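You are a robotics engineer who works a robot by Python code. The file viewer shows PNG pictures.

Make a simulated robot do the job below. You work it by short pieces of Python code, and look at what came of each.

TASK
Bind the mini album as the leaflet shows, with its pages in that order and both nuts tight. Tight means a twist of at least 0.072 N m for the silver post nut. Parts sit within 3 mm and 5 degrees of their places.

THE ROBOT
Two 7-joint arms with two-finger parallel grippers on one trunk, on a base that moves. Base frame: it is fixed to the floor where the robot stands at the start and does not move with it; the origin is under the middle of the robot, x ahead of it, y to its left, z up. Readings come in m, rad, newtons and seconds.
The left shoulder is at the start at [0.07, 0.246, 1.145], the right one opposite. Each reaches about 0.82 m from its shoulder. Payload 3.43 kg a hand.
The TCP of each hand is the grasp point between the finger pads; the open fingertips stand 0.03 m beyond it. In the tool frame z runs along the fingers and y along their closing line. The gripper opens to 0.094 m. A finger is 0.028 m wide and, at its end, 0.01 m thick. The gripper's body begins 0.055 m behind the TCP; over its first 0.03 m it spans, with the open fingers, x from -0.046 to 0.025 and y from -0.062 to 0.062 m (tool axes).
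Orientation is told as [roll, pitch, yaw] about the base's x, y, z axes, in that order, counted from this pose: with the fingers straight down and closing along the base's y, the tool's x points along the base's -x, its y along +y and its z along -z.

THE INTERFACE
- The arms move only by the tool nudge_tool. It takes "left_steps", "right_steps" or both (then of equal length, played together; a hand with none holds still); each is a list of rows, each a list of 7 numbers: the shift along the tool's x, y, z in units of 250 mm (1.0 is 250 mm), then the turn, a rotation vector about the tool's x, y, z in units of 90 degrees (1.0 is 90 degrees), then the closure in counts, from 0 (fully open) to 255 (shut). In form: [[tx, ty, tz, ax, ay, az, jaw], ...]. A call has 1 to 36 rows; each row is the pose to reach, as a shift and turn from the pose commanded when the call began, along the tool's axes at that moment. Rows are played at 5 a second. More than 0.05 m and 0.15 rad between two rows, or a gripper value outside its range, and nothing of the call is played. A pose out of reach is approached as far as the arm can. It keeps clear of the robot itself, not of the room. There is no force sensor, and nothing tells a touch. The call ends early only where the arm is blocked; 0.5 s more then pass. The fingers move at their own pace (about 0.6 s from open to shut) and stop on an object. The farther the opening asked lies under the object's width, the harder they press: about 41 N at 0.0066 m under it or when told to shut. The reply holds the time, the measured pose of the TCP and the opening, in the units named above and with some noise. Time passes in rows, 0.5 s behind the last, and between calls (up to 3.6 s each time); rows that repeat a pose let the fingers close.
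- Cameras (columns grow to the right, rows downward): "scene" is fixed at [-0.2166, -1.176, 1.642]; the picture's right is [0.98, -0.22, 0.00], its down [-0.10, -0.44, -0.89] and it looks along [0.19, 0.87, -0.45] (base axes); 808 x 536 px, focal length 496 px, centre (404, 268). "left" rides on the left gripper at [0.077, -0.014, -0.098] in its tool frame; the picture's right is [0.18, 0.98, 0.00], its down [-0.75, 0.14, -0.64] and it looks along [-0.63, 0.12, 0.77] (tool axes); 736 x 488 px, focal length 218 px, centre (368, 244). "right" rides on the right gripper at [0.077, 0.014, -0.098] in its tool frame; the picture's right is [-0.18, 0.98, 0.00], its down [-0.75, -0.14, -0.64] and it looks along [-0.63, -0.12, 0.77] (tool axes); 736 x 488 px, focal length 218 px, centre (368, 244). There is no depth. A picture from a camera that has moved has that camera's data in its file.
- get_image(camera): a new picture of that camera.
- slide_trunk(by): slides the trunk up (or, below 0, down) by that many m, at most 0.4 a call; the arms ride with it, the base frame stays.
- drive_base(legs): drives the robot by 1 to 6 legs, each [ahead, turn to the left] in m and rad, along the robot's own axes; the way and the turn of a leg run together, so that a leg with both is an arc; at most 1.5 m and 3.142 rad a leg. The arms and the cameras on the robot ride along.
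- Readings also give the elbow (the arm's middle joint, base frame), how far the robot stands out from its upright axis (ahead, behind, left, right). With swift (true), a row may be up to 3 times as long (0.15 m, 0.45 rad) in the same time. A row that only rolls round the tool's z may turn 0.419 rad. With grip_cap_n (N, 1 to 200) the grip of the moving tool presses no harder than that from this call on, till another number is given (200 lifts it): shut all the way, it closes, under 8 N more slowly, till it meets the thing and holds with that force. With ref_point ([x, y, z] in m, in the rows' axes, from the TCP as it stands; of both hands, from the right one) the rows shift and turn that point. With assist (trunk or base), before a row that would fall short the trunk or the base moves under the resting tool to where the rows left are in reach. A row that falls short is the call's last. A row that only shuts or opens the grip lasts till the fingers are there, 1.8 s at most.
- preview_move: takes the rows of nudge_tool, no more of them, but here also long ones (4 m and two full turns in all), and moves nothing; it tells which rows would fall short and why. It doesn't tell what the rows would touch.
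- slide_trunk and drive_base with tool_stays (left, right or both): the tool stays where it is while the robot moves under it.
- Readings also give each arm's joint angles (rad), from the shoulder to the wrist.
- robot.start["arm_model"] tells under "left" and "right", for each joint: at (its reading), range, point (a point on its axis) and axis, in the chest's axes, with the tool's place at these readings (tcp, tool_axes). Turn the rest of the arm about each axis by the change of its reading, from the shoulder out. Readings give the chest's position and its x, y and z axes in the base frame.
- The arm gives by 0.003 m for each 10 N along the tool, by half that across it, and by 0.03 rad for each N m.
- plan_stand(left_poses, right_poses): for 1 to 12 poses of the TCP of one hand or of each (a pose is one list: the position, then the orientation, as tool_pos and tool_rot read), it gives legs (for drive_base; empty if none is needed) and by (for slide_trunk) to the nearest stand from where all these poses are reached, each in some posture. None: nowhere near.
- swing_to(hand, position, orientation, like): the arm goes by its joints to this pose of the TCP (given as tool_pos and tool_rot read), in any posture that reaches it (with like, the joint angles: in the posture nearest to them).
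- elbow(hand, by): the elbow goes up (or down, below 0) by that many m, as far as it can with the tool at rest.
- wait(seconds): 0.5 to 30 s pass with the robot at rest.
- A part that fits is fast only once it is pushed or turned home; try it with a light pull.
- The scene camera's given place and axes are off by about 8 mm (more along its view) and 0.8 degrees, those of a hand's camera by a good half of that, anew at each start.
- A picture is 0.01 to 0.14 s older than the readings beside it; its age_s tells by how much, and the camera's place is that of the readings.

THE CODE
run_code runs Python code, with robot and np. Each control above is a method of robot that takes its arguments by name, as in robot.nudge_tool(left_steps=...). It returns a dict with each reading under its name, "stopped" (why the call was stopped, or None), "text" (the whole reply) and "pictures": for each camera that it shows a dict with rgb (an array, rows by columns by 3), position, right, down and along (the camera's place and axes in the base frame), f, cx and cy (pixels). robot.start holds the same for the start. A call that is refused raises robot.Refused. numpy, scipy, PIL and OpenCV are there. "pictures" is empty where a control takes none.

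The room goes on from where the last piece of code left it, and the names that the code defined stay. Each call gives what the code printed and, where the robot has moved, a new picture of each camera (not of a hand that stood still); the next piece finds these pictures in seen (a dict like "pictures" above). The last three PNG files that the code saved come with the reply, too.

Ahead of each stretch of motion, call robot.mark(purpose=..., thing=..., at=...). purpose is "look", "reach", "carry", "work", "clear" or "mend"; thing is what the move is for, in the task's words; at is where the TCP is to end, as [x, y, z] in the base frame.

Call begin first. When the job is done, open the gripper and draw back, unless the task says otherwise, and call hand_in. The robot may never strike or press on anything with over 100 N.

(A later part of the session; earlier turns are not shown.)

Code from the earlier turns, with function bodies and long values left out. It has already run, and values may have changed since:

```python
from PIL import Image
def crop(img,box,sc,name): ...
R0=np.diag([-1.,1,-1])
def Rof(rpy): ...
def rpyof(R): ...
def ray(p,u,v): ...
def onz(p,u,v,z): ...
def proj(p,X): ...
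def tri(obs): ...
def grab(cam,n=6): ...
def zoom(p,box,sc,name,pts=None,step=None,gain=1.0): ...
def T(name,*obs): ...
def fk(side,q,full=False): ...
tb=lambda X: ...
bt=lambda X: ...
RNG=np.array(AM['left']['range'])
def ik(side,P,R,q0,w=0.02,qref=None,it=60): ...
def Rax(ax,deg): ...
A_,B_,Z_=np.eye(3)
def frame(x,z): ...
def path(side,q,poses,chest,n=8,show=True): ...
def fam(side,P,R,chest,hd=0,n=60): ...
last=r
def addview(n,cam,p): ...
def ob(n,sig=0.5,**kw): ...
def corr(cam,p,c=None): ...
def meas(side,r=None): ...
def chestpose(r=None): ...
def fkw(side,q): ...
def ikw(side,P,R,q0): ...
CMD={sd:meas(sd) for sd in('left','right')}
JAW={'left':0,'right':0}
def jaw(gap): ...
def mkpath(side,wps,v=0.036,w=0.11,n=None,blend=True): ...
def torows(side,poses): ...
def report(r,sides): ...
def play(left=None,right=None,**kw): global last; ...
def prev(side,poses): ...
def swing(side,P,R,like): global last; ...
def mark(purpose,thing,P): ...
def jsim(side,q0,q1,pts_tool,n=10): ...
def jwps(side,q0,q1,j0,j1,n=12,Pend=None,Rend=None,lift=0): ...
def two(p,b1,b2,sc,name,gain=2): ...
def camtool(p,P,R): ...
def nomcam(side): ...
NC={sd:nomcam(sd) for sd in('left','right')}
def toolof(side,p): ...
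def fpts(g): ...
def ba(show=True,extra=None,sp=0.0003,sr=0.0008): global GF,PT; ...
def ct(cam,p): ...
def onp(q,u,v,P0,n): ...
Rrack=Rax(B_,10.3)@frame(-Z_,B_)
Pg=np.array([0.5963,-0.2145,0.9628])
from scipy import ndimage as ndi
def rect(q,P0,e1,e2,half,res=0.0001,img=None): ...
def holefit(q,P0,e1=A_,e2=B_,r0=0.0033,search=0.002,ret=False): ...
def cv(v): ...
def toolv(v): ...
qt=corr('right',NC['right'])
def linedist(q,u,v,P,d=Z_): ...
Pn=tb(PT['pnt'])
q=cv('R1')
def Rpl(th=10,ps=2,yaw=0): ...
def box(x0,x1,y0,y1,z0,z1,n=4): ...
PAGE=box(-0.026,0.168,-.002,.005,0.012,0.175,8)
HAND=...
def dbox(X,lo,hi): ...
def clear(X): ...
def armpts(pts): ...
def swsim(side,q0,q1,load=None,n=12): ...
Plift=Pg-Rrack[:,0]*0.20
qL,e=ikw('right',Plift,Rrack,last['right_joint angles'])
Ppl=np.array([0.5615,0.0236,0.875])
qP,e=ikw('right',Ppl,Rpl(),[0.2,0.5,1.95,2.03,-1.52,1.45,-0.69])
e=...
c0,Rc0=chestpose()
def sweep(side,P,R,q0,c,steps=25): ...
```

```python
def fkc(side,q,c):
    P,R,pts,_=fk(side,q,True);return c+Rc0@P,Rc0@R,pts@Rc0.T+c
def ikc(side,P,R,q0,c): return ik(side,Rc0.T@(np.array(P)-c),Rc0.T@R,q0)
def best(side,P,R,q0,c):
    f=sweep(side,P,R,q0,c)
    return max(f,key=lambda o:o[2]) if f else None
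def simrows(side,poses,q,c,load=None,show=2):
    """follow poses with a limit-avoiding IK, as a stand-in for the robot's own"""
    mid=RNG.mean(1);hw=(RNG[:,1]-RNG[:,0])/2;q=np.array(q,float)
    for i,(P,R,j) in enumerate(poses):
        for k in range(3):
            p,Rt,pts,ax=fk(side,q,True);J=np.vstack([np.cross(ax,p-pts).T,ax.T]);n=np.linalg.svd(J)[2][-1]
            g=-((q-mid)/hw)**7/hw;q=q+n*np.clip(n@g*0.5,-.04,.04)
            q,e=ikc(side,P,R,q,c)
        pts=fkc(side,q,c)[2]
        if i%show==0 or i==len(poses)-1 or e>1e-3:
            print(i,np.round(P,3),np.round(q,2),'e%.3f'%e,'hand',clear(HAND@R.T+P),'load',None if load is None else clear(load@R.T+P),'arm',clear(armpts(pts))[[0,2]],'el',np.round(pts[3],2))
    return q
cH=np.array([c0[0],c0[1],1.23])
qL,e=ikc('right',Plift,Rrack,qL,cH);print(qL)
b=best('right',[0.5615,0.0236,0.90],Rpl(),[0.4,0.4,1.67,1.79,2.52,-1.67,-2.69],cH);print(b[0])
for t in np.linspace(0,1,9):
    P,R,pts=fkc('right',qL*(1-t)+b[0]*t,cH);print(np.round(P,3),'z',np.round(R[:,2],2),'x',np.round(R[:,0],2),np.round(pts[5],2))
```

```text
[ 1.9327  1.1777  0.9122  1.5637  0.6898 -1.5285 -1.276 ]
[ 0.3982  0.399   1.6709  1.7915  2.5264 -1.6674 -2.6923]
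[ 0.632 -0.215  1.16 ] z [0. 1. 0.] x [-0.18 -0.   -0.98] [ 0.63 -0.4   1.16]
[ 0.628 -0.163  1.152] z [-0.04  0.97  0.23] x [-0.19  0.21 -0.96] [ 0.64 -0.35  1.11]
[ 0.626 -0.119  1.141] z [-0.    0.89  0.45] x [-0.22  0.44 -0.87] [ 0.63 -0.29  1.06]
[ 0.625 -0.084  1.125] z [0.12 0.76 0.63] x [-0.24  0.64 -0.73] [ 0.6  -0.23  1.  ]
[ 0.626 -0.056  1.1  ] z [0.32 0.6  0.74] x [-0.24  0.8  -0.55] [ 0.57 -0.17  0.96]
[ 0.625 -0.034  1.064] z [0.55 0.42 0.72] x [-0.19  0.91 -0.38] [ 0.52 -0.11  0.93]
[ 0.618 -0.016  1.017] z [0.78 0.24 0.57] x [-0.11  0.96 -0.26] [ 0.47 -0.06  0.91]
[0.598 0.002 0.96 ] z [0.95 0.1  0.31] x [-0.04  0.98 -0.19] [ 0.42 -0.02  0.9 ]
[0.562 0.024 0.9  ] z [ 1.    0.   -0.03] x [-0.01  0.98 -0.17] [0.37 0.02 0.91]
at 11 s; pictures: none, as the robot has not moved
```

```python
def swscore(q0,q1,c,load=PAGE,n=10):
    mn=1;zmin=9;dev=0;P0=fkc('right',q0,c)[0];P1=fkc('right',q1,c)[0];bmax=-1
    for t in np.linspace(0,1,n+1)[1:]:
        P,R,pts=fkc('right',q0*(1-t)+q1*t,c);X=load@R.T+P
        mn=min(mn,clear(HAND@R.T+P).min(),clear(X).min(),clear(armpts(pts)).min());zmin=min(zmin,P[2]);bmax=max(bmax,X[:,1].max())
        d=(P1-P0)/np.linalg.norm(P1-P0);dev=max(dev,np.linalg.norm(np.cross(P-P0,d)))
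    return round(mn,3),round(zmin,3),round(dev,3),round(bmax,2)
c=c0.copy()
Plift=Pg-Rrack[:,0]*0.22
qL,e=ikc('right',Plift,Rrack,last['right_joint angles'],c)
fL=sweep('right',Plift,Rrack,qL,c)
print('min-norm lift',np.round(qL,2))
for Pov in([0.58,0.03,1.05],[0.6,0.02,1.15]):
    fO=sweep('right',Pov,Rpl(),[0.29,0.16,2.08,2.21,-1.42,1.6,-1.29],c)
    for a in fL[::5]:
        rs=[(swscore(a[0],b[0],c,n=8),b) for b in fO[::3]]
        sc,b=max(rs,key=lambda x:x[0][0])
        print(Pov,'L',np.round(a[0],2),np.round(a[1][3],2),'-> O',np.round(b[0],2),np.round(b[1][3],2),sc)
```

```text
min-norm lift [ 2.13  1.19  0.98  1.57  0.66 -1.52 -1.01]
[0.58, 0.03, 1.05] L [ 0.97  1.11  2.47  1.57  0.09 -1.56 -0.58] [ 0.32 -0.46  1.08] -> O [ 1.42  0.38  1.4   2.26 -1.11  2.41 -0.99] [ 0.47 -0.29  1.09] (np.float64(0.027), np.float64(1.05), np.float64(0.16), np.float64(0.24))
[0.58, 0.03, 1.05] L [ 1.28  1.21  2.04  1.57  0.28 -1.51 -0.74] [ 0.31 -0.47  1.12] -> O [ 1.64  0.33  1.25  2.26 -0.95  2.45 -0.82] [ 0.47 -0.28  1.15] (np.float64(0.027), np.float64(1.05), np.float64(0.156), np.float64(0.25))
[0.58, 0.03, 1.05] L [ 1.64  1.24  1.6   1.57  0.43 -1.5  -0.86] [ 0.31 -0.48  1.15] -> O [ 1.99  0.17  1.04  2.26 -0.57  2.35 -0.41] [ 0.46 -0.24  1.24] (np.float64(0.027), np.float64(1.05), np.float64(0.15), np.float64(0.28))
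[0.58, 0.03, 1.05] L [ 1.99  1.22  1.15  1.57  0.59 -1.51 -0.97] [ 0.31 -0.47  1.18] -> O [ 1.99  0.17  1.04  2.26 -0.57  2.35 -0.41] [ 0.46 -0.24  1.24] (np.float64(0.011), np.float64(1.05), np.float64(0.143), np.float64(0.23))
[0.58, 0.03, 1.05] L [ 2.31  1.13  0.72  1.57  0.8  -1.55 -1.09] [ 0.31 -0.47  1.22] -> O [ 1.99  0.17  1.04  2.26 -0.57  2.35 -0.41] [ 0.46 -0.24  1.24] (np.float64(0.0), np.float64(1.05), np.float64(0.143), np.float64(0.21))
[0.58, 0.03, 1.05] L [ 2.52  0.18 -0.37  1.57  2.38 -2.54 -1.07] [ 0.38 -0.28  1.35] -> O [ 0.03 -0.04  2.24  2.26 -1.41  1.31 -1.42] [ 0.22 -0.18  0.85] (np.float64(-0.014), np.float64(0.836), np.float64(0.329), np.float64(0.5))
[0.58, 0.03, 1.05] L [ 2.56  0.89  0.28  1.57  1.18 -1.7  -1.24] [ 0.32 -0.43  1.28] -> O [ 1.99  0.17  1.04  2.26 -0.57  2.35 -0.41] [ 0.46 -0.24  1.24] (np.float64(-0.019), np.float64(1.012), np.float64(0.152), np.float64(0.2))
[0.58, 0.03, 1.05] L [ 2.59  0.78  0.16  1.57  1.33 -1.78 -1.27] [ 0.32 -0.41  1.3 ] -> O [ 1.99  0.17  1.04  2.26 -0.57  2.35 -0.41] [ 0.46 -0.24  1.24] (np.float64(-0.03), np.float64(0.988), np.float64(0.158), np.float64(0.2))
[0.58, 0.03, 1.05] L [ 2.61  0.57 -0.04  1.57  1.65 -1.99 -1.29] [ 0.34 -0.37  1.33] -> O [-0.36 -0.38  2.33  2.26 -1.39  0.82 -1.53] [ 0.12 -0.08  0.89] (np.float64(-0.024), np.float64(0.854), np.float64(0.364), np.float64(0.51))
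[0.6, 0.02, 1.15] L [ 0.97  1.11  2.47  1.57  0.09 -1.56 -0.58] [ 0.32 -0.46  1.08] -> O [ 2.03  0.39  1.31  2.28 -0.38  2.17 -0.6 ] [ 0.44 -0.3   1.26] (np.float64(0.08), np.float64(1.15), np.float64(0.158), np.float64(0.3))
[0.6, 0.02, 1.15] L [ 1.28  1.21  2.04  1.57  0.28 -1.51 -0.74] [ 0.31 -0.47  1.12] -> O [ 2.03  0.39  1.31  2.28 -0.38  2.17 -0.6 ] [ 0.44 -0.3   1.26] (np.float64(0.063), np.float64(1.15), np.float64(0.138), np.float64(0.27))
[0.6, 0.02, 1.15] L [ 1.64  1.24  1.6   1.57  0.43 -1.5  -0.86] [ 0.31 -0.48  1.15] -> O [ 2.03  0.39  1.31  2.28 -0.38  2.17 -0.6 ] [ 0.44 -0.3   1.26] (np.float64(0.05), np.float64(1.15), np.float64(0.129), np.float64(0.25))
[0.6, 0.02, 1.15] L [ 1.99  1.22  1.15  1.57  0.59 -1.51 -0.97] [ 0.31 -0.47  1.18] -> O [ 2.03  0.39  1.31  2.28 -0.38  2.17 -0.6 ] [ 0.44 -0.3   1.26] (np.float64(0.037), np.float64(1.15), np.float64(0.125), np.float64(0.22))
[0.6, 0.02, 1.15] L [ 2.31  1.13  0.72  1.57  0.8  -1.55 -1.09] [ 0.31 -0.47  1.22] -> O [ 2.03  0.39  1.31  2.28 -0.38  2.17 -0.6 ] [ 0.44 -0.3   1.26] (np.float64(0.017), np.float64(1.145), np.float64(0.126), np.float64(0.2))
[0.6, 0.02, 1.15] L [ 2.52  0.18 -0.37  1.57  2.38 -2.54 -1.07] [ 0.38 -0.28  1.35] -> O [ 0.13 -0.36  2.36  2.28 -1.31  1.37 -1.84] [ 0.25 -0.09  0.88] (np.float64(0.0), np.float64(0.853), np.float64(0.449), np.float64(0.52))
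[0.6, 0.02, 1.15] L [ 2.56  0.89  0.28  1.57  1.18 -1.7  -1.24] [ 0.32 -0.43  1.28] -> O [ 1.2   0.37  1.88  2.28 -1.03  2.27 -1.34] [ 0.46 -0.29  1.05] (np.float64(0.0), np.float64(1.019), np.float64(0.157), np.float64(0.26))
[0.6, 0.02, 1.15] L [ 2.59  0.78  0.16  1.57  1.33 -1.78 -1.27] [ 0.32 -0.41  1.3 ] -> O [ 1.64  0.44  1.58  2.28 -0.73  2.3  -0.99] [ 0.46 -0.31  1.16] (np.float64(0.0), np.float64(1.025), np.float64(0.163), np.float64(0.21))
[0.6, 0.02, 1.15] L [ 2.61  0.57 -0.04  1.57  1.65 -1.99 -1.29] [ 0.34 -0.37  1.33] -> O [ 2.03  0.39  1.31  2.28 -0.38  2.17 -0.6 ] [ 0.44 -0.3   1.26] (np.float64(-0.003), np.float64(1.004), np.float64(0.174), np.float64(0.2))
at 11 s; pictures: none, as the robot has not moved
```

```python
def Rmix(yaw,roll,pitch=0):
    # yaw: 90 = fingers along b, 0 = along a ; roll: tilt of the page about the fingers ; pitch down
    return Rax(Z_,yaw)@Rax(B_,pitch)@Rax(A_,-roll)@frame(B_,A_)
print(np.abs(Rmix(90,79.7)-Rrack).max())
def minnorm(side,poses,q,c,load=None,show=3):
    for i,(P,R,j) in enumerate(poses):
        q,e=ikc(side,P,R,q,c);pts=fkc(side,q,c)[2]
        if show and(i%show==0 or i==len(poses)-1 or e>1e-3):
            print(i,np.round(P,3),np.round(q,2),'e%.3f'%e,'hand',clear(HAND@R.T+P),'load',None if load is None else clear(load@R.T+P),'arm',clear(armpts(pts))[[0,2]],'el',np.round(pts[3],2))
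    return q
Plift=Pg-Rrack[:,0]*0.21
qL,e=ikc('right',Plift,Rrack,last['right_joint angles'],c)
for P2,R2_ in[([0.64,-0.06,1.15],Rmix(25,35)),([0.62,-0.03,1.13],Rmix(15,25)),([0.66,-0.09,1.17],Rmix(25,30,-10))]:
    f=sweep('right',P2,R2_,[1.5,0.7,1.4,2.0,-0.8,1.2,-1.0],c)
    print(P2)
    for b in f[::3]:print('  ',np.round(b[0],2),np.round(b[1][3],2),[float(x) for x in swscore(qL,b[0],c,n=8)])
```

```text
2.2204460492503128e-16
[0.64, -0.06, 1.15]
   [ 0.64  0.75  2.52  2.4  -0.12  1.09 -1.65] [ 0.34 -0.4   0.98] [0.0, 1.147, 0.021, 0.22]
   [ 0.82  0.9   2.35  2.4  -0.14  1.06 -1.44] [ 0.35 -0.43  1.02] [0.002, 1.144, 0.028, 0.2]
   [ 1.03  0.99  2.14  2.4  -0.16  1.04 -1.25] [ 0.35 -0.44  1.06] [0.004, 1.141, 0.034, 0.18]
   [ 1.25  1.05  1.92  2.4  -0.19  1.02 -1.1 ] [ 0.35 -0.45  1.1 ] [0.004, 1.138, 0.039, 0.16]
   [ 1.49  1.08  1.69  2.4  -0.21  1.01 -0.96] [ 0.35 -0.45  1.13] [0.005, 1.136, 0.043, 0.15]
   [ 1.72  1.08  1.45  2.4  -0.24  1.01 -0.83] [ 0.35 -0.45  1.16] [0.004, 1.135, 0.045, 0.15]
   [ 1.96  1.05  1.22  2.4  -0.27  1.01 -0.69] [ 0.35 -0.45  1.19] [0.004, 1.133, 0.046, 0.14]
   [ 2.19  0.99  1.    2.4  -0.3   1.01 -0.54] [ 0.34 -0.44  1.23] [0.003, 1.131, 0.047, 0.14]
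   [ 2.39  0.9   0.79  2.4  -0.35  1.02 -0.36] [ 0.34 -0.43  1.27] [0.001, 1.128, 0.047, 0.14]
   [ 2.57  0.75  0.62  2.4  -0.39  1.04 -0.15] [ 0.33 -0.4   1.32] [0.0, 1.123, 0.048, 0.14]
   [ 2.71  0.57  0.48  2.4  -0.44  1.07  0.08] [ 0.32 -0.36  1.36] [0.001, 1.116, 0.049, 0.14]
   [ 2.82  0.36  0.38  2.4  -0.49  1.11  0.32] [ 0.3  -0.3   1.39] [0.001, 1.108, 0.052, 0.14]
   [ 2.91  0.13  0.31  2.4  -0.53  1.17  0.57] [ 0.29 -0.24  1.41] [0.0, 1.097, 0.057, 0.14]
[0.62, -0.03, 1.13]
   [ 0.37  0.28  2.53  2.43 -0.63  1.34 -1.84] [ 0.32 -0.28  0.89] [0.0, 1.089, 0.047, 0.33]
   [ 0.54  0.47  2.41  2.43 -0.62  1.41 -1.62] [ 0.35 -0.33  0.92] [0.0, 1.094, 0.044, 0.28]
   [ 0.74  0.63  2.26  2.43 -0.6   1.46 -1.43] [ 0.37 -0.37  0.97] [0.0, 1.096, 0.056, 0.25]
   [ 0.96  0.75  2.08  2.43 -0.57  1.5  -1.25] [ 0.39 -0.39  1.02] [0.0, 1.099, 0.064, 0.22]
   [ 1.19  0.82  1.87  2.43 -0.54  1.52 -1.09] [ 0.4  -0.41  1.07] [0.0, 1.103, 0.072, 0.19]
   [ 1.43  0.85  1.66  2.43 -0.51  1.53 -0.94] [ 0.4  -0.41  1.11] [0.0, 1.108, 0.076, 0.18]
   [ 1.68  0.85  1.44  2.43 -0.47  1.54 -0.8 ] [ 0.4  -0.41  1.16] [0.0, 1.112, 0.077, 0.17]
   [ 1.92  0.81  1.23  2.43 -0.43  1.54 -0.64] [ 0.4  -0.4   1.21] [0.0, 1.116, 0.077, 0.17]
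   [ 2.15  0.73  1.03  2.43 -0.38  1.53 -0.47] [ 0.39 -0.39  1.25] [0.003, 1.119, 0.075, 0.17]
   [ 2.35  0.61  0.86  2.43 -0.33  1.51 -0.28] [ 0.38 -0.36  1.3 ] [0.01, 1.122, 0.071, 0.18]
   [ 2.54  0.46  0.72  2.43 -0.27  1.48 -0.06] [ 0.36 -0.32  1.35] [0.014, 1.12, 0.065, 0.18]
   [ 2.69  0.27  0.61  2.43 -0.2   1.43  0.18] [ 0.34 -0.27  1.38] [0.017, 1.116, 0.056, 0.2]
   [ 2.82  0.07  0.54  2.43 -0.15  1.37  0.42] [ 0.31 -0.22  1.41] [0.023, 1.108, 0.049, 0.21]
   [ 2.94 -0.14  0.49  2.43 -0.1   1.3   0.67] [ 0.28 -0.16  1.41] [0.027, 1.099, 0.046, 0.22]
[0.66, -0.09, 1.17]
   [ 0.65  0.9   2.51  2.34 -0.22  0.79 -1.23] [ 0.33 -0.43  1.  ] [0.0, 1.143, 0.028, 0.2]
   [ 0.83  1.01  2.32  2.34 -0.31  0.8  -1.02] [ 0.33 -0.45  1.04] [0.0, 1.136, 0.034, 0.17]
   [ 1.03  1.09  2.11  2.34 -0.38  0.82 -0.85] [ 0.33 -0.46  1.07] [0.0, 1.13, 0.042, 0.15]
   [ 1.26  1.13  1.88  2.34 -0.44  0.84 -0.71] [ 0.33 -0.46  1.1 ] [0.0, 1.126, 0.049, 0.14]
   [ 1.49  1.15  1.64  2.34 -0.49  0.87 -0.59] [ 0.33 -0.47  1.13] [0.0, 1.122, 0.054, 0.13]
   [ 1.73  1.15  1.4   2.34 -0.53  0.9  -0.48] [ 0.33 -0.46  1.16] [0.0, 1.12, 0.059, 0.12]
   [ 1.96  1.12  1.16  2.34 -0.58  0.93 -0.36] [ 0.33 -0.46  1.19] [0.0, 1.117, 0.063, 0.12]
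   [ 2.19  1.06  0.93  2.34 -0.62  0.97 -0.24] [ 0.33 -0.45  1.22] [0.0, 1.114, 0.067, 0.12]
   [ 2.4   0.95  0.71  2.34 -0.67  1.03 -0.09] [ 0.33 -0.44  1.26] [0.0, 1.111, 0.072, 0.12]
   [ 2.57  0.79  0.52  2.34 -0.71  1.11  0.09] [ 0.33 -0.41  1.31] [0.0, 1.106, 0.076, 0.12]
   [ 2.7   0.58  0.38  2.34 -0.74  1.21  0.28] [ 0.32 -0.36  1.35] [0.0, 1.1, 0.081, 0.12]
   [ 2.79  0.34  0.27  2.34 -0.76  1.32  0.48] [ 0.31 -0.3   1.39] [0.0, 1.091, 0.088, 0.12]
   [ 2.85  0.09  0.18  2.34 -0.75  1.42  0.68] [ 0.3  -0.23  1.41] [0.0, 1.078, 0.098, 0.12]
at 11 s; pictures: none, as the robot has not moved
```

```python
PAGE=box(-0.026,0.157,-.002,.005,0.012,0.166,8)
Plift=Pg-Rrack[:,0]*0.215
qL,e=ikc('right',Plift,Rrack,last['right_joint angles'],c)
P2=np.array([0.655,-0.05,1.19]);RK2=Rmix(22,30)
f=sweep('right',P2,RK2,[1.5,0.7,1.4,2.0,-0.8,1.2,-1.0],c)
for b in f[:16:2]:print('  ',np.round(b[0],2),np.round(b[1][3],2),[float(x) for x in swscore(qL,b[0],c,n=10)])
q2=f[4][0]
save=dict(CMD);CMD['right']=(P2,RK2)
pp=mkpath('right',[([0.59,0.02,1.06],Rmix(3,12,2),None),([0.5615,0.0236,0.89],Rpl(),None)])
CMD.update(save);print(len(pp))
minnorm('right',pp,q2,c,PAGE,1);
swsim('right',qL,q2,PAGE,8)
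```

```text
[ 0.79  0.63  2.5   2.33 -0.15  1.27 -1.67] [ 0.38 -0.37  0.99] [0.017, 1.171, 0.026, 0.24]
   [ 0.91  0.73  2.39  2.33 -0.13  1.24 -1.52] [ 0.38 -0.39  1.02] [0.018, 1.172, 0.029, 0.22]
   [ 1.03  0.82  2.27  2.33 -0.12  1.21 -1.39] [ 0.38 -0.41  1.05] [0.02, 1.173, 0.033, 0.2]
   [ 1.17  0.88  2.14  2.33 -0.11  1.19 -1.27] [ 0.38 -0.42  1.08] [0.021, 1.175, 0.036, 0.19]
   [ 1.32  0.93  1.99  2.33 -0.11  1.16 -1.15] [ 0.38 -0.43  1.1 ] [0.021, 1.175, 0.04, 0.18]
   [ 1.47  0.96  1.84  2.33 -0.1   1.14 -1.05] [ 0.38 -0.44  1.13] [0.022, 1.176, 0.042, 0.17]
   [ 1.62  0.98  1.69  2.33 -0.1   1.12 -0.95] [ 0.37 -0.44  1.15] [0.023, 1.176, 0.043, 0.16]
   [ 1.78  0.99  1.54  2.33 -0.1   1.1  -0.85] [ 0.37 -0.44  1.18] [0.023, 1.176, 0.044, 0.16]
12
0 [ 0.652 -0.047  1.184] [ 1.02  0.8   2.26  2.34 -0.17  1.25 -1.37] e0.000 hand [0.126 1.    0.321] load [0.164 1.    0.308] arm [0.092 0.174] el [ 0.38 -0.41  1.04]
1 [ 0.643 -0.037  1.167] [ 0.99  0.76  2.21  2.36 -0.33  1.35 -1.33] e0.000 hand [0.109 1.    0.304] load [0.157 1.    0.296] arm [0.075 0.162] el [ 0.39 -0.4   1.03]
2 [ 0.63  -0.023  1.14 ] [ 0.94  0.68  2.12  2.38 -0.56  1.51 -1.28] e0.000 hand [0.084 0.304 0.279] load [0.143 0.154 0.278] arm [0.056 0.143] el [ 0.39 -0.38  1.01]
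3 [ 0.616 -0.008  1.112] [ 0.9   0.59  2.03  2.37 -0.79  1.67 -1.25] e0.000 hand [0.067 0.302 0.253] load [0.123 0.145 0.259] arm [0.026 0.124] el [ 0.4  -0.35  0.99]
4 [0.602 0.007 1.084] [ 0.85  0.5   1.94  2.34 -1.01  1.83 -1.24] e0.000 hand [0.049 0.25  0.229] load [0.1   0.136 0.239] arm [0.021 0.104] el [ 0.4  -0.33  0.97]
5 [0.589 0.02  1.055] [ 0.8   0.43  1.86  2.3  -1.2   1.94 -1.21] e0.000 hand [0.023 0.244 0.202] load [0.076 0.126 0.216] arm [0.017 0.086] el [ 0.39 -0.31  0.95]
6 [0.583 0.021 1.02 ] [ 0.75  0.44  1.79  2.26 -1.28  1.92 -1.13] e0.000 hand [0.006 0.229 0.168] load [0.051 0.11  0.183] arm [0.023 0.076] el [ 0.38 -0.31  0.94]
7 [0.578 0.022 0.986] [ 0.7   0.45  1.73  2.22 -1.35  1.9  -1.04] e0.000 hand [0.008 0.214 0.134] load [0.042 0.095 0.15 ] arm [0.029 0.087] el [ 0.37 -0.31  0.93]
8 [0.572 0.022 0.952] [ 0.66  0.46  1.68  2.16 -1.42  1.88 -0.95] e0.000 hand [0.013 0.2   0.1  ] load [0.043 0.08  0.117] arm [0.031 0.079] el [ 0.36 -0.31  0.93]
9 [0.566 0.023 0.919] [ 0.62  0.45  1.63  2.09 -1.48  1.88 -0.87] e0.000 hand [0.015 0.186 0.067] load [0.044 0.065 0.085] arm [0.031 0.072] el [ 0.35 -0.31  0.92]
10 [0.563 0.023 0.897] [ 0.6   0.45  1.6   2.04 -1.51  1.87 -0.81] e0.000 hand [0.017 0.177 0.046] load [0.047 0.055 0.064] arm [0.033 0.068] el [ 0.35 -0.31  0.92]
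11 [0.562 0.024 0.89 ] [ 0.6   0.44  1.59  2.03 -1.53  1.87 -0.79] e0.000 hand [0.017 0.174 0.038] load [0.047 0.052 0.057] arm [0.034 0.065] el [ 0.35 -0.31  0.91]
0.0 [ 0.635 -0.215  1.174] z [0. 1. 0.] x [-0.18 -0.   -0.98] hand [0.124 1.    0.282] load (array([0.026, 0.242, 0.221]), np.float64(-0.05)) arm [0.235 0.328]
0.12 [ 0.658 -0.155  1.175] z [0.11 0.99 0.03] x [-0.27  0.06 -0.96] hand [0.09  1.    0.281] load (array([0.031, 0.224, 0.226]), np.float64(0.02)) arm [0.188 0.323]
0.25 [ 0.674 -0.103  1.174] z [0.23 0.97 0.05] x [-0.33  0.13 -0.93] hand [0.085 1.    0.28 ] load (array([0.034, 0.207, 0.229]), np.float64(0.08)) arm [0.147 0.318]
0.38 [ 0.683 -0.059  1.174] z [0.36 0.93 0.07] x [-0.38  0.21 -0.9 ] hand [0.086 1.    0.281] load (array([0.049, 0.192, 0.234]), np.float64(0.13)) arm [0.124 0.313]
0.5 [ 0.685 -0.028  1.176] z [0.49 0.87 0.08] x [-0.4   0.3  -0.86] hand [0.09  1.    0.285] load (array([0.089, 0.181, 0.243]), np.float64(0.17)) arm [0.12  0.295]
0.62 [ 0.684 -0.011  1.182] z [0.62 0.78 0.09] x [-0.41  0.42 -0.81] hand [0.099 1.    0.294] load (array([0.125, 0.175, 0.256]), np.float64(0.19)) arm [0.116 0.254]
0.75 [ 0.678 -0.01   1.188] z [0.74 0.67 0.09] x [-0.4   0.54 -0.74] hand [0.106 1.    0.301] load (array([0.151, 0.171, 0.274]), np.float64(0.19)) arm [0.11 0.23]
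0.88 [ 0.669 -0.023  1.192] z [0.85 0.53 0.06] x [-0.37  0.68 -0.63] hand [0.117 1.    0.312] load (array([0.164, 1.   , 0.294]), np.float64(0.17)) arm [0.103 0.205]
1.0 [ 0.655 -0.05   1.19 ] z [0.93 0.37 0.  ] x [-0.32  0.8  -0.5 ] hand [0.131 1.    0.326] load (array([0.166, 1.   , 0.312]), np.float64(0.14)) arm [0.098 0.179]
at 11 s; pictures: none, as the robot has not moved
```

```python
def hold(side,n,j=None,pose=None):
    P,R=CMD[side] if pose is None else pose[:2]
    return [(P,R,JAW[side] if j is None else j)]*n
Ps=np.array([0.5122,0.3697,0.846])
pl=mkpath('left',[(Ps,R0,None)],n=5);pl+=hold('left',3,255,pl[-1])
pr=hold('right',8,255)
mark('reach','first spacer and orange page',Ps)
play(left=pl,right=pr)
L3=grab('left');R4=grab('right')
print(toolof('left',L3),toolof('right',R4))
```

```text
["left joints allow a turn about the tool's z of: [4.189, -4.014]", "right joints allow a turn about the tool's z of: [4.712, -1.571]"]
left P [0.5113 0.3679 0.8459] dP mm [-0.9 -1.8 -0.1] dR mrad [-3.  3.  0.] gap 0.0227 q [ 2.57  0.67 -0.07  2.19 -1.   -0.64  0.82] elbow [0.348 0.459 1.312]
right P [ 0.5967 -0.2151  0.9632] dP mm [ 0.4 -0.6  0.4] dR mrad [ 2. -4. -1.] gap 0.0006 q [ 1.72  1.18  0.87  1.58  0.7  -1.53 -1.54] elbow [ 0.322 -0.474  1.142]
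t 13.4 chest [0.1266 0.0367 1.14  ]
(array([0.5111, 0.3672, 0.845 ]), array([[-1.    ,  0.0026, -0.0034],
       [ 0.0026,  1.    , -0.0031],
       [ 0.0034, -0.0031, -1.    ]])) (array([ 0.598 , -0.2129,  0.9638]), array([[-0.1748, -0.9846, -0.002 ],
       [ 0.0011, -0.0023,  1.    ],
       [-0.9846,  0.1748,  0.0015]]))
at 13 s; pictures: scene, right, left
```

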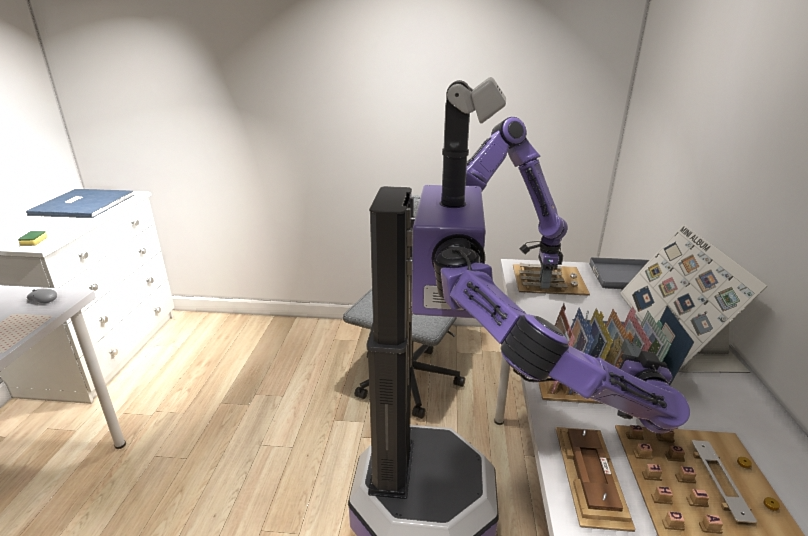

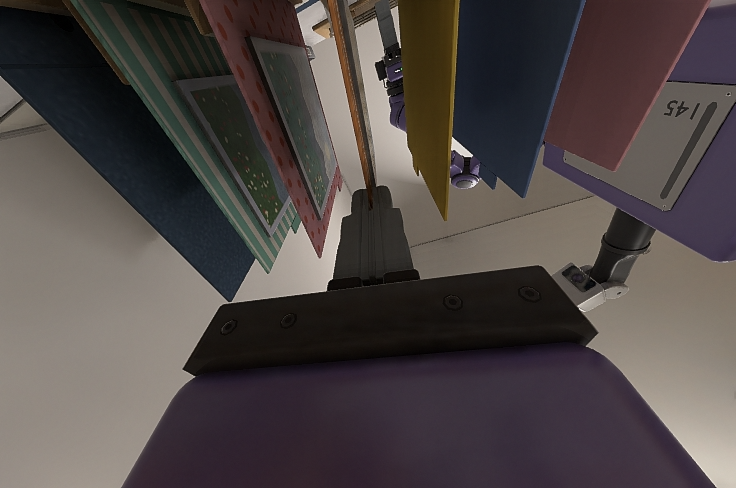

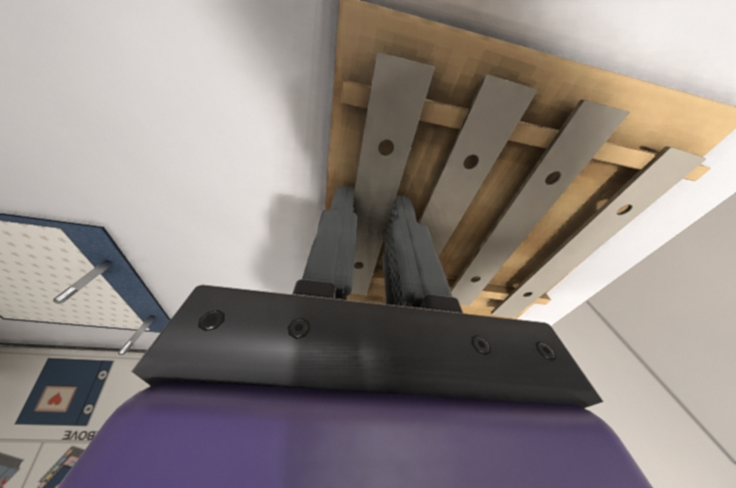

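```python
zoom(R4,(310,130,440,290),6,'a.png',gain=2.2)
Pobs=np.array([0.675,0.267,0.878])
pl=mkpath('left',[(Ps+[0,0,0.035],R0,None),(Ps+[0.03,-0.02,0.045],R0,None),(Pobs,R0,None)],n=12)
pr=mkpath('right',[(Pg-Rrack[:,0]*0.215,None,None)],n=12)
mark('carry','orange page',[0.5615,0.0236,0.865])
play(left=pl,right=pr)
L4=grab('left');R5=grab('right')
print(toolof('left',L4),toolof('right',R5))
```

```text
["left joints allow a turn about the tool's z of: [4.189, -3.142]", "right joints allow a turn about the tool's z of: [4.189, -2.094]"]
left P [0.6736 0.2659 0.8762] dP mm [-1.4 -1.1 -1.8] dR mrad [-1. -1.  0.] gap 0.0227 q [ 2.18  0.41  0.41  1.59 -0.55 -0.98  0.8 ] elbow [0.439 0.383 1.273]
right P [ 0.6337 -0.2156  1.1746] dP mm [-1.1 -1.1  0.3] dR mrad [ 1. -4.  4.] gap 0.0006 q [ 2.11  1.2   0.99  1.57  0.65 -1.52 -1.02] elbow [ 0.304 -0.472  1.192]
t 16.4 chest [0.1267 0.0366 1.1398]
(array([0.6741, 0.2659, 0.8763]), array([[-1.    ,  0.0011, -0.0011],
       [ 0.0011,  1.    ,  0.001 ],
       [ 0.0011,  0.001 , -1.    ]])) (array([ 0.6338, -0.2145,  1.1748]), array([[-0.1763, -0.9843, -0.0041],
       [-0.0013, -0.0039,  1.    ],
       [-0.9843,  0.1763, -0.0006]]))
at 16 s; pictures: scene, right, left, a.png
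```

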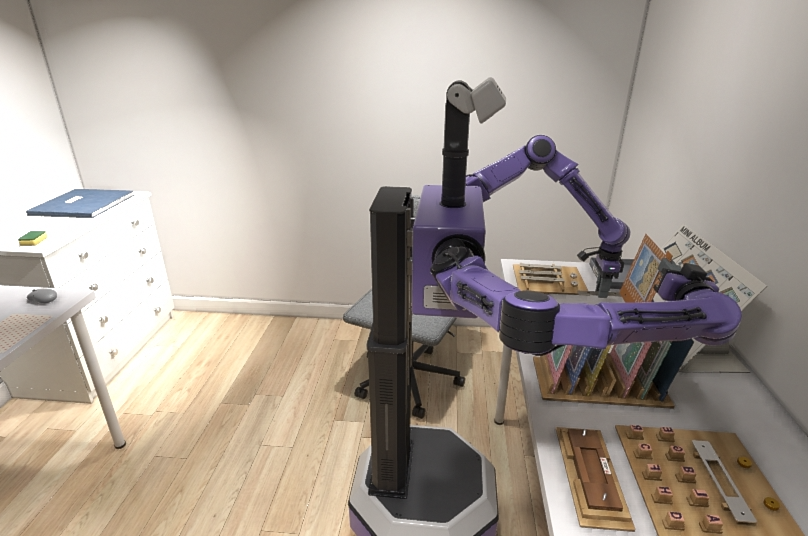

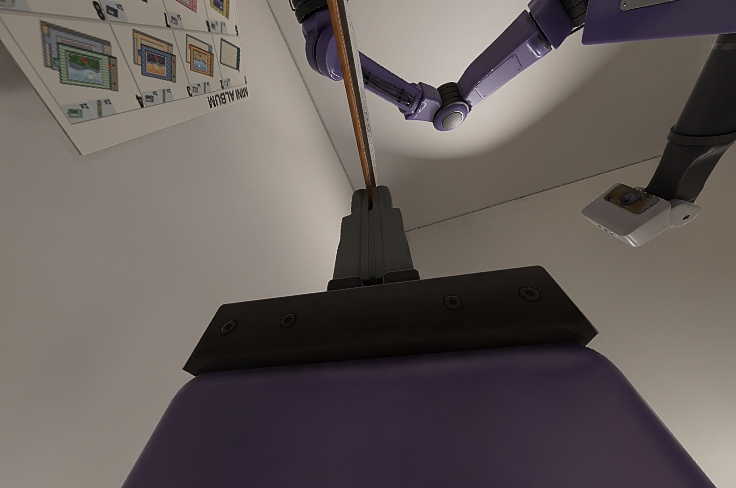

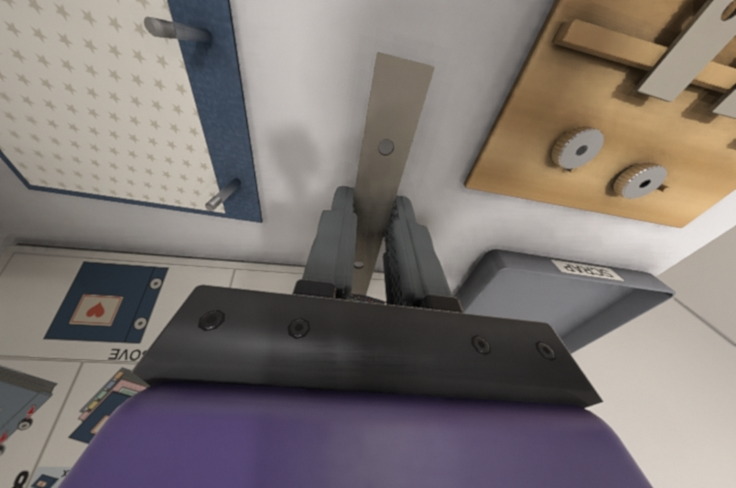

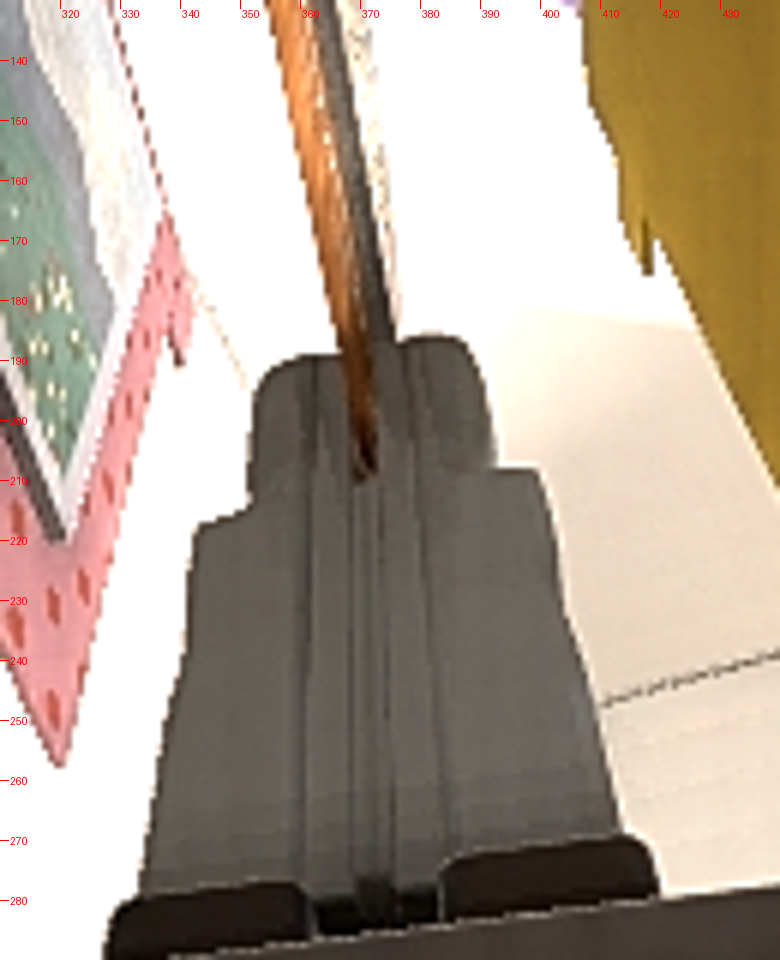

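```python
im=Image.fromarray(R5['rgb']).crop((0,0,260,160)).rotate(180).resize((1430,880),Image.BICUBIC);im.point(lambda v:min(255,int(v*1.9))).save('a.png')
addview('L4','left',L4)
two(L4,(135,0,225,60),(195,165,270,230),9,'b.png',gain=1.3)
zoom(L4,(535,110,690,215),8,'c.png',gain=1.2)
print([proj(corr('left',L4),PT[k]) for k in('pnt','pnb','pft','pfb','cfl','n1','n2','bfr')])
```

```text
Traceback (most recent call last):
  File "code34", line 6, in <module>
    print([proj(corr('left',L4),PT[k]) for k in('pnt','pnb','pft','pfb','cfl','n1','n2','bfr')])
                                ~~^^^
KeyError: 'cfl'
at 16 s; pictures: a.png, b.png, c.png
```

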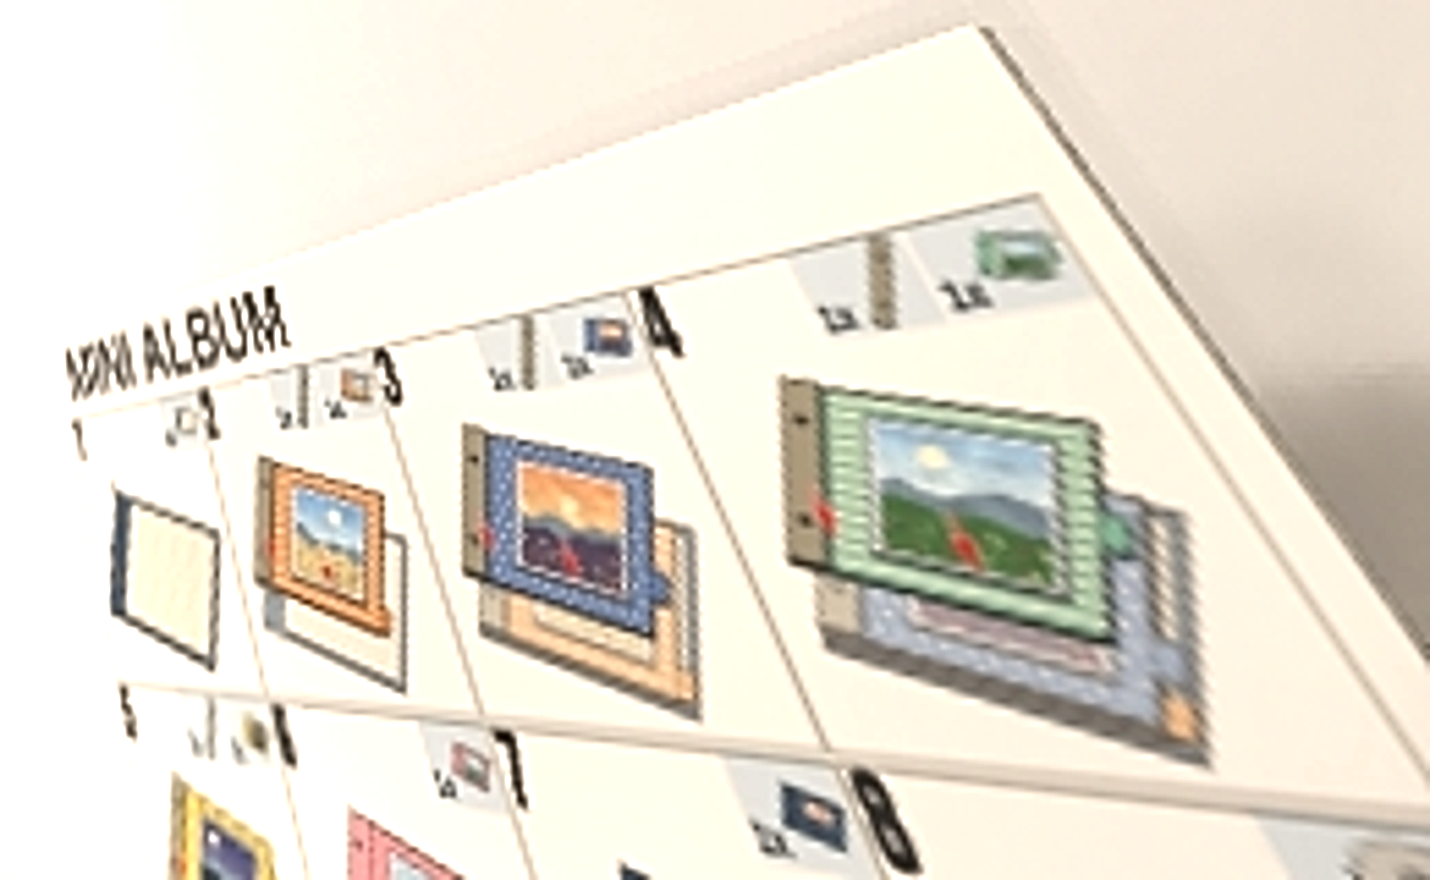

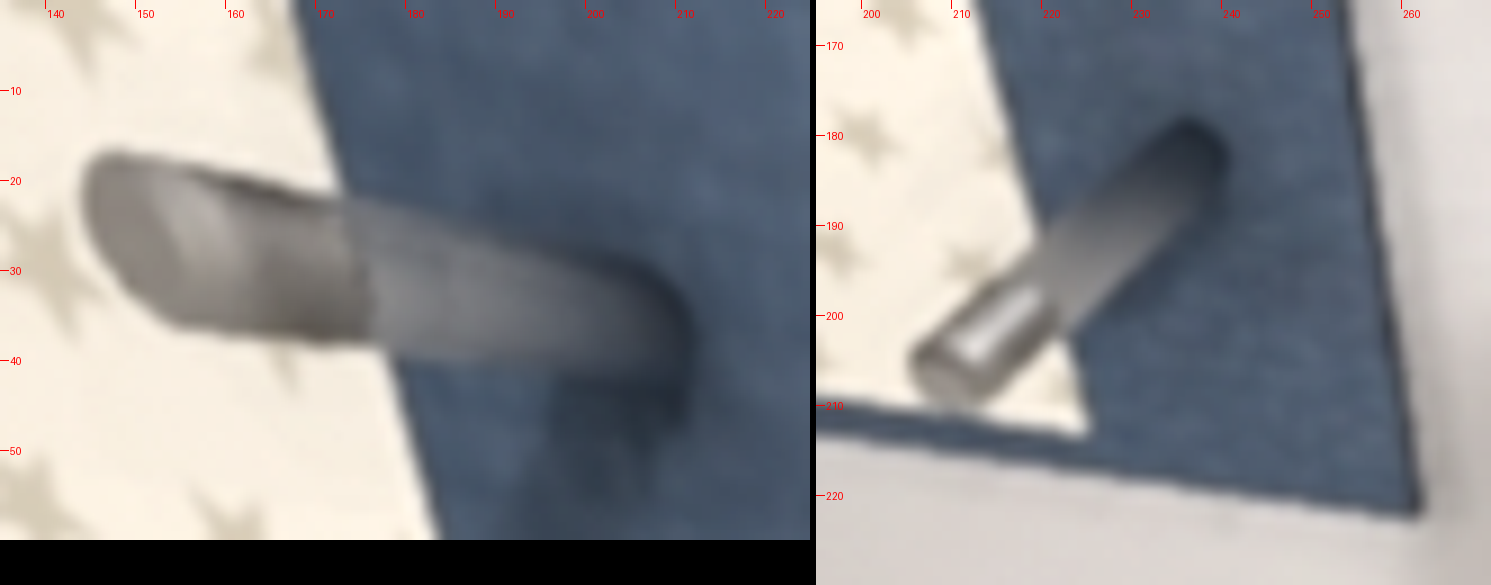

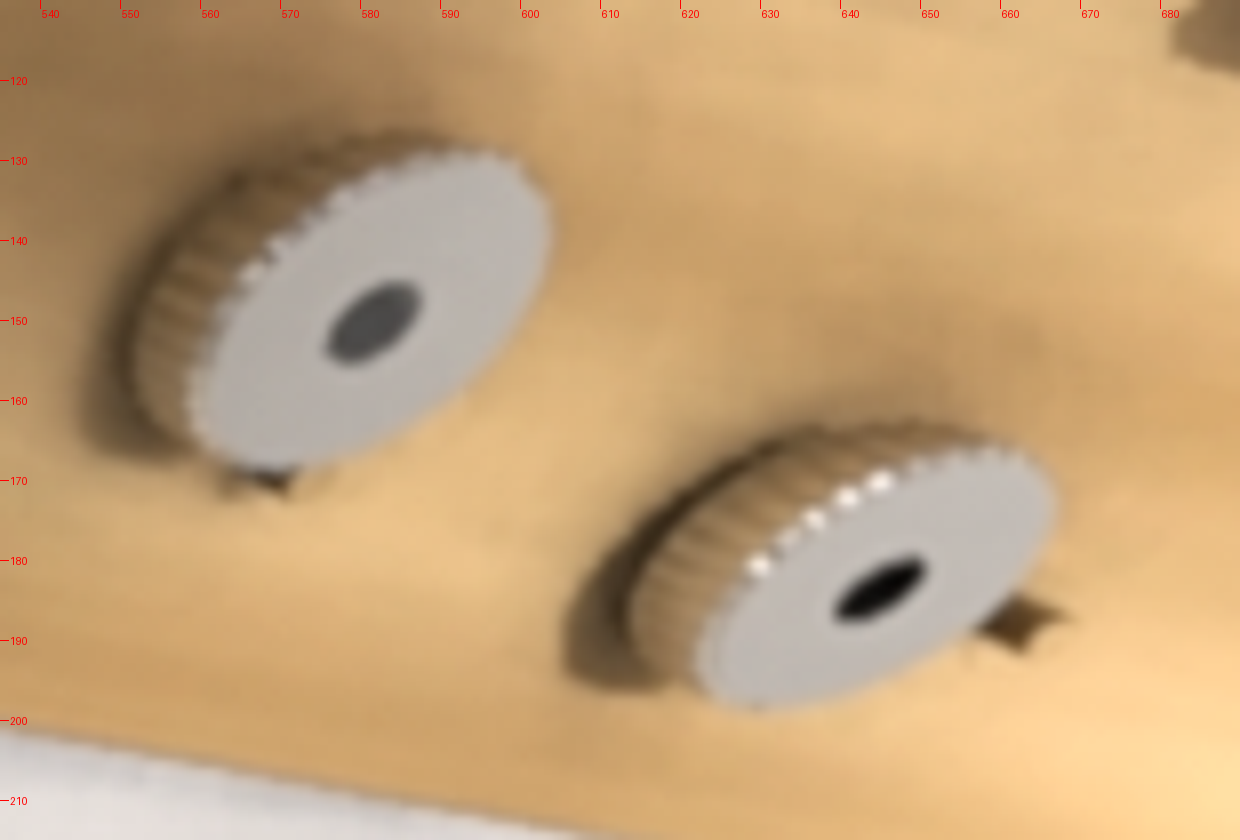

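```python
ob('L4',.5,pnt=(149.7,26.7),pft=(210.7,206.5),cfl=(262.3,222.3),lfl=(225.5,213.5),n1=(581.7,150.3),n2=(645.1,183.7),bfr=(466.5,186.5))
ob('L4',1.0,pnb=(205.5,35.5),pfb=(236,183.3))
ba(sp=0.0006,sr=0.0015,show=['n1','n2','pnb','pnt','pfb','pft','cnl','cnr','cfr','cfl','s2n','s2f','s3n','s3f','s4n','s4f'])
q2,e=ikw('right',P2,RK2,[1.03,0.82,2.27,2.33,-0.12,1.21,-1.39]);print(q2)
swing('right',P2,RK2,q2)
```

```text
left [-2.5 -2.  10.2 -1.9  4.6 -2.2] sd [0.3 0.5 0.9 2.3 1.7 1.4]
right [-3.9  2.   3.7 -1.1  3.3  2.3] sd [0.2 0.5 1.  2.6 1.5 1.5]
scene [ 4.   9.4 -4.4  7.8  5.4 -0. ] sd [4.6 4.5 5.  3.6 3.  6. ]
finger [ 0.0135  0.0484  0.0298  0.0237  0.0403  0.0221 -0.0642 -0.0641] [array([0.5, 0.7, 0.4, 0.4, 0.3, 0.5, 0.1, 0.1]), array([0.3, 2.6, 0.5, 0.7, 0.2, 0.1, 0.3, 0.1])]
{'L0': [0.2, 0.2, -0.2, -0.8, -0.0, 0.4], 'L1': [-0.3, -0.5, 0.0, 0.8, -0.2, -0.6], 'R0': [0.2, -0.3, 0.1, 1.5, 0.2, -0.6], 'R1': [0.1, 0.9, -0.3, -1.5, 0.7, 0.9], 'S': [0.0, 0.0, -0.0, 0.1, 0.1, -0.0], 'R2': [-0.5, -0.0, 0.5, -0.3, -0.6, -0.3], 'L2': [-0.2, 0.4, 0.4, -0.3, -0.0, 0.2], 'R3': [0.2, 0.2, -0.5, 0.2, 0.0, -0.3], 'L4': [0.4, -0.9, -0.1, 0.3, 0.2, 0.1]}
cnr    [ 0.5716 -0.0023  0.8006] {'L0': 0.0, 'R0': 0.1, 'L1': 0.1}
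cnl    [0.5702 0.1775 0.8015] {'L0': 0.1, 'L1': 0.4, 'R1': 0.1, 'L2': 0.1}
cfr    [ 0.7315 -0.0016  0.8006] {'L0': 0.1, 'L1': 0.1}
s2n    [0.469  0.4133 0.8212] {'L0': 0.0, 'R0': 0.1, 'L1': 0.0, 'L2': 0.0}
s3n    [0.4687 0.4614 0.8207] {'L0': 0.0, 'R0': 0.2, 'L1': 0.0, 'L2': 0.0}
s2f    [0.553  0.4106 0.8212] {'L0': 0.1, 'R0': 0.1, 'L1': 0.1}
s3f    [0.5527 0.4617 0.8205] {'L0': 0.1, 'R0': 0.1, 'L1': 0.1, 'L2': 0.1}
s4f    [0.562  0.5136 0.8213] {'L0': 0.1, 'R0': 0.1, 'L1': 0.1, 'L2': 0.0}
n1     [0.6192 0.3936 0.8203] {'L0': 0.1, 'L1': 0.0, 'S': 0.3, 'L2': 0.1, 'L4': 0.1}
n2     [0.6302 0.4562 0.8202] {'L0': 0.1, 'L1': 0.1, 'S': 0.1, 'L4': 0.1}
s4n    [0.478  0.518  0.8206] {'R0': 0.2, 'L1': 0.2, 'L2': 0.1}
pnb    [0.608  0.164  0.8049] {'R0': 0.3, 'L1': 0.0, 'R1': 0.3, 'L2': 0.3, 'L4': 0.3}
pnt    [0.6081 0.1631 0.8421] {'R0': 0.5, 'L1': 0.4, 'R1': 0.5, 'S': 0.4, 'L2': 0.4, 'L4': 0.3}
cfl    [0.73   0.178  0.8011] {'L1': 0.2, 'L4': 0.1}
pft    [0.692  0.1644 0.8413] {'L1': 0.4, 'R1': 0.4, 'L2': 0.8, 'L4': 0.2}
pfb    [0.6927 0.1639 0.8047] {'L1': 0.2, 'R1': 0.2, 'L2': 0.0, 'L4': 0.1}
[ 1.0332  0.8173  2.2714  2.3286 -0.1194  1.2136 -1.3896]
right P [ 0.6553 -0.0495  1.191 ] dP mm [0.3 0.5 1. ] dR mrad [ 2. -1.  2.] gap 0.0006 q [ 2.08  0.95  1.24  2.33 -0.11  1.07 -0.65] elbow [ 0.36  -0.435  1.227]
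t 19.8 chest [0.1267 0.0361 1.1397]
at 20 s; pictures: scene, right
```

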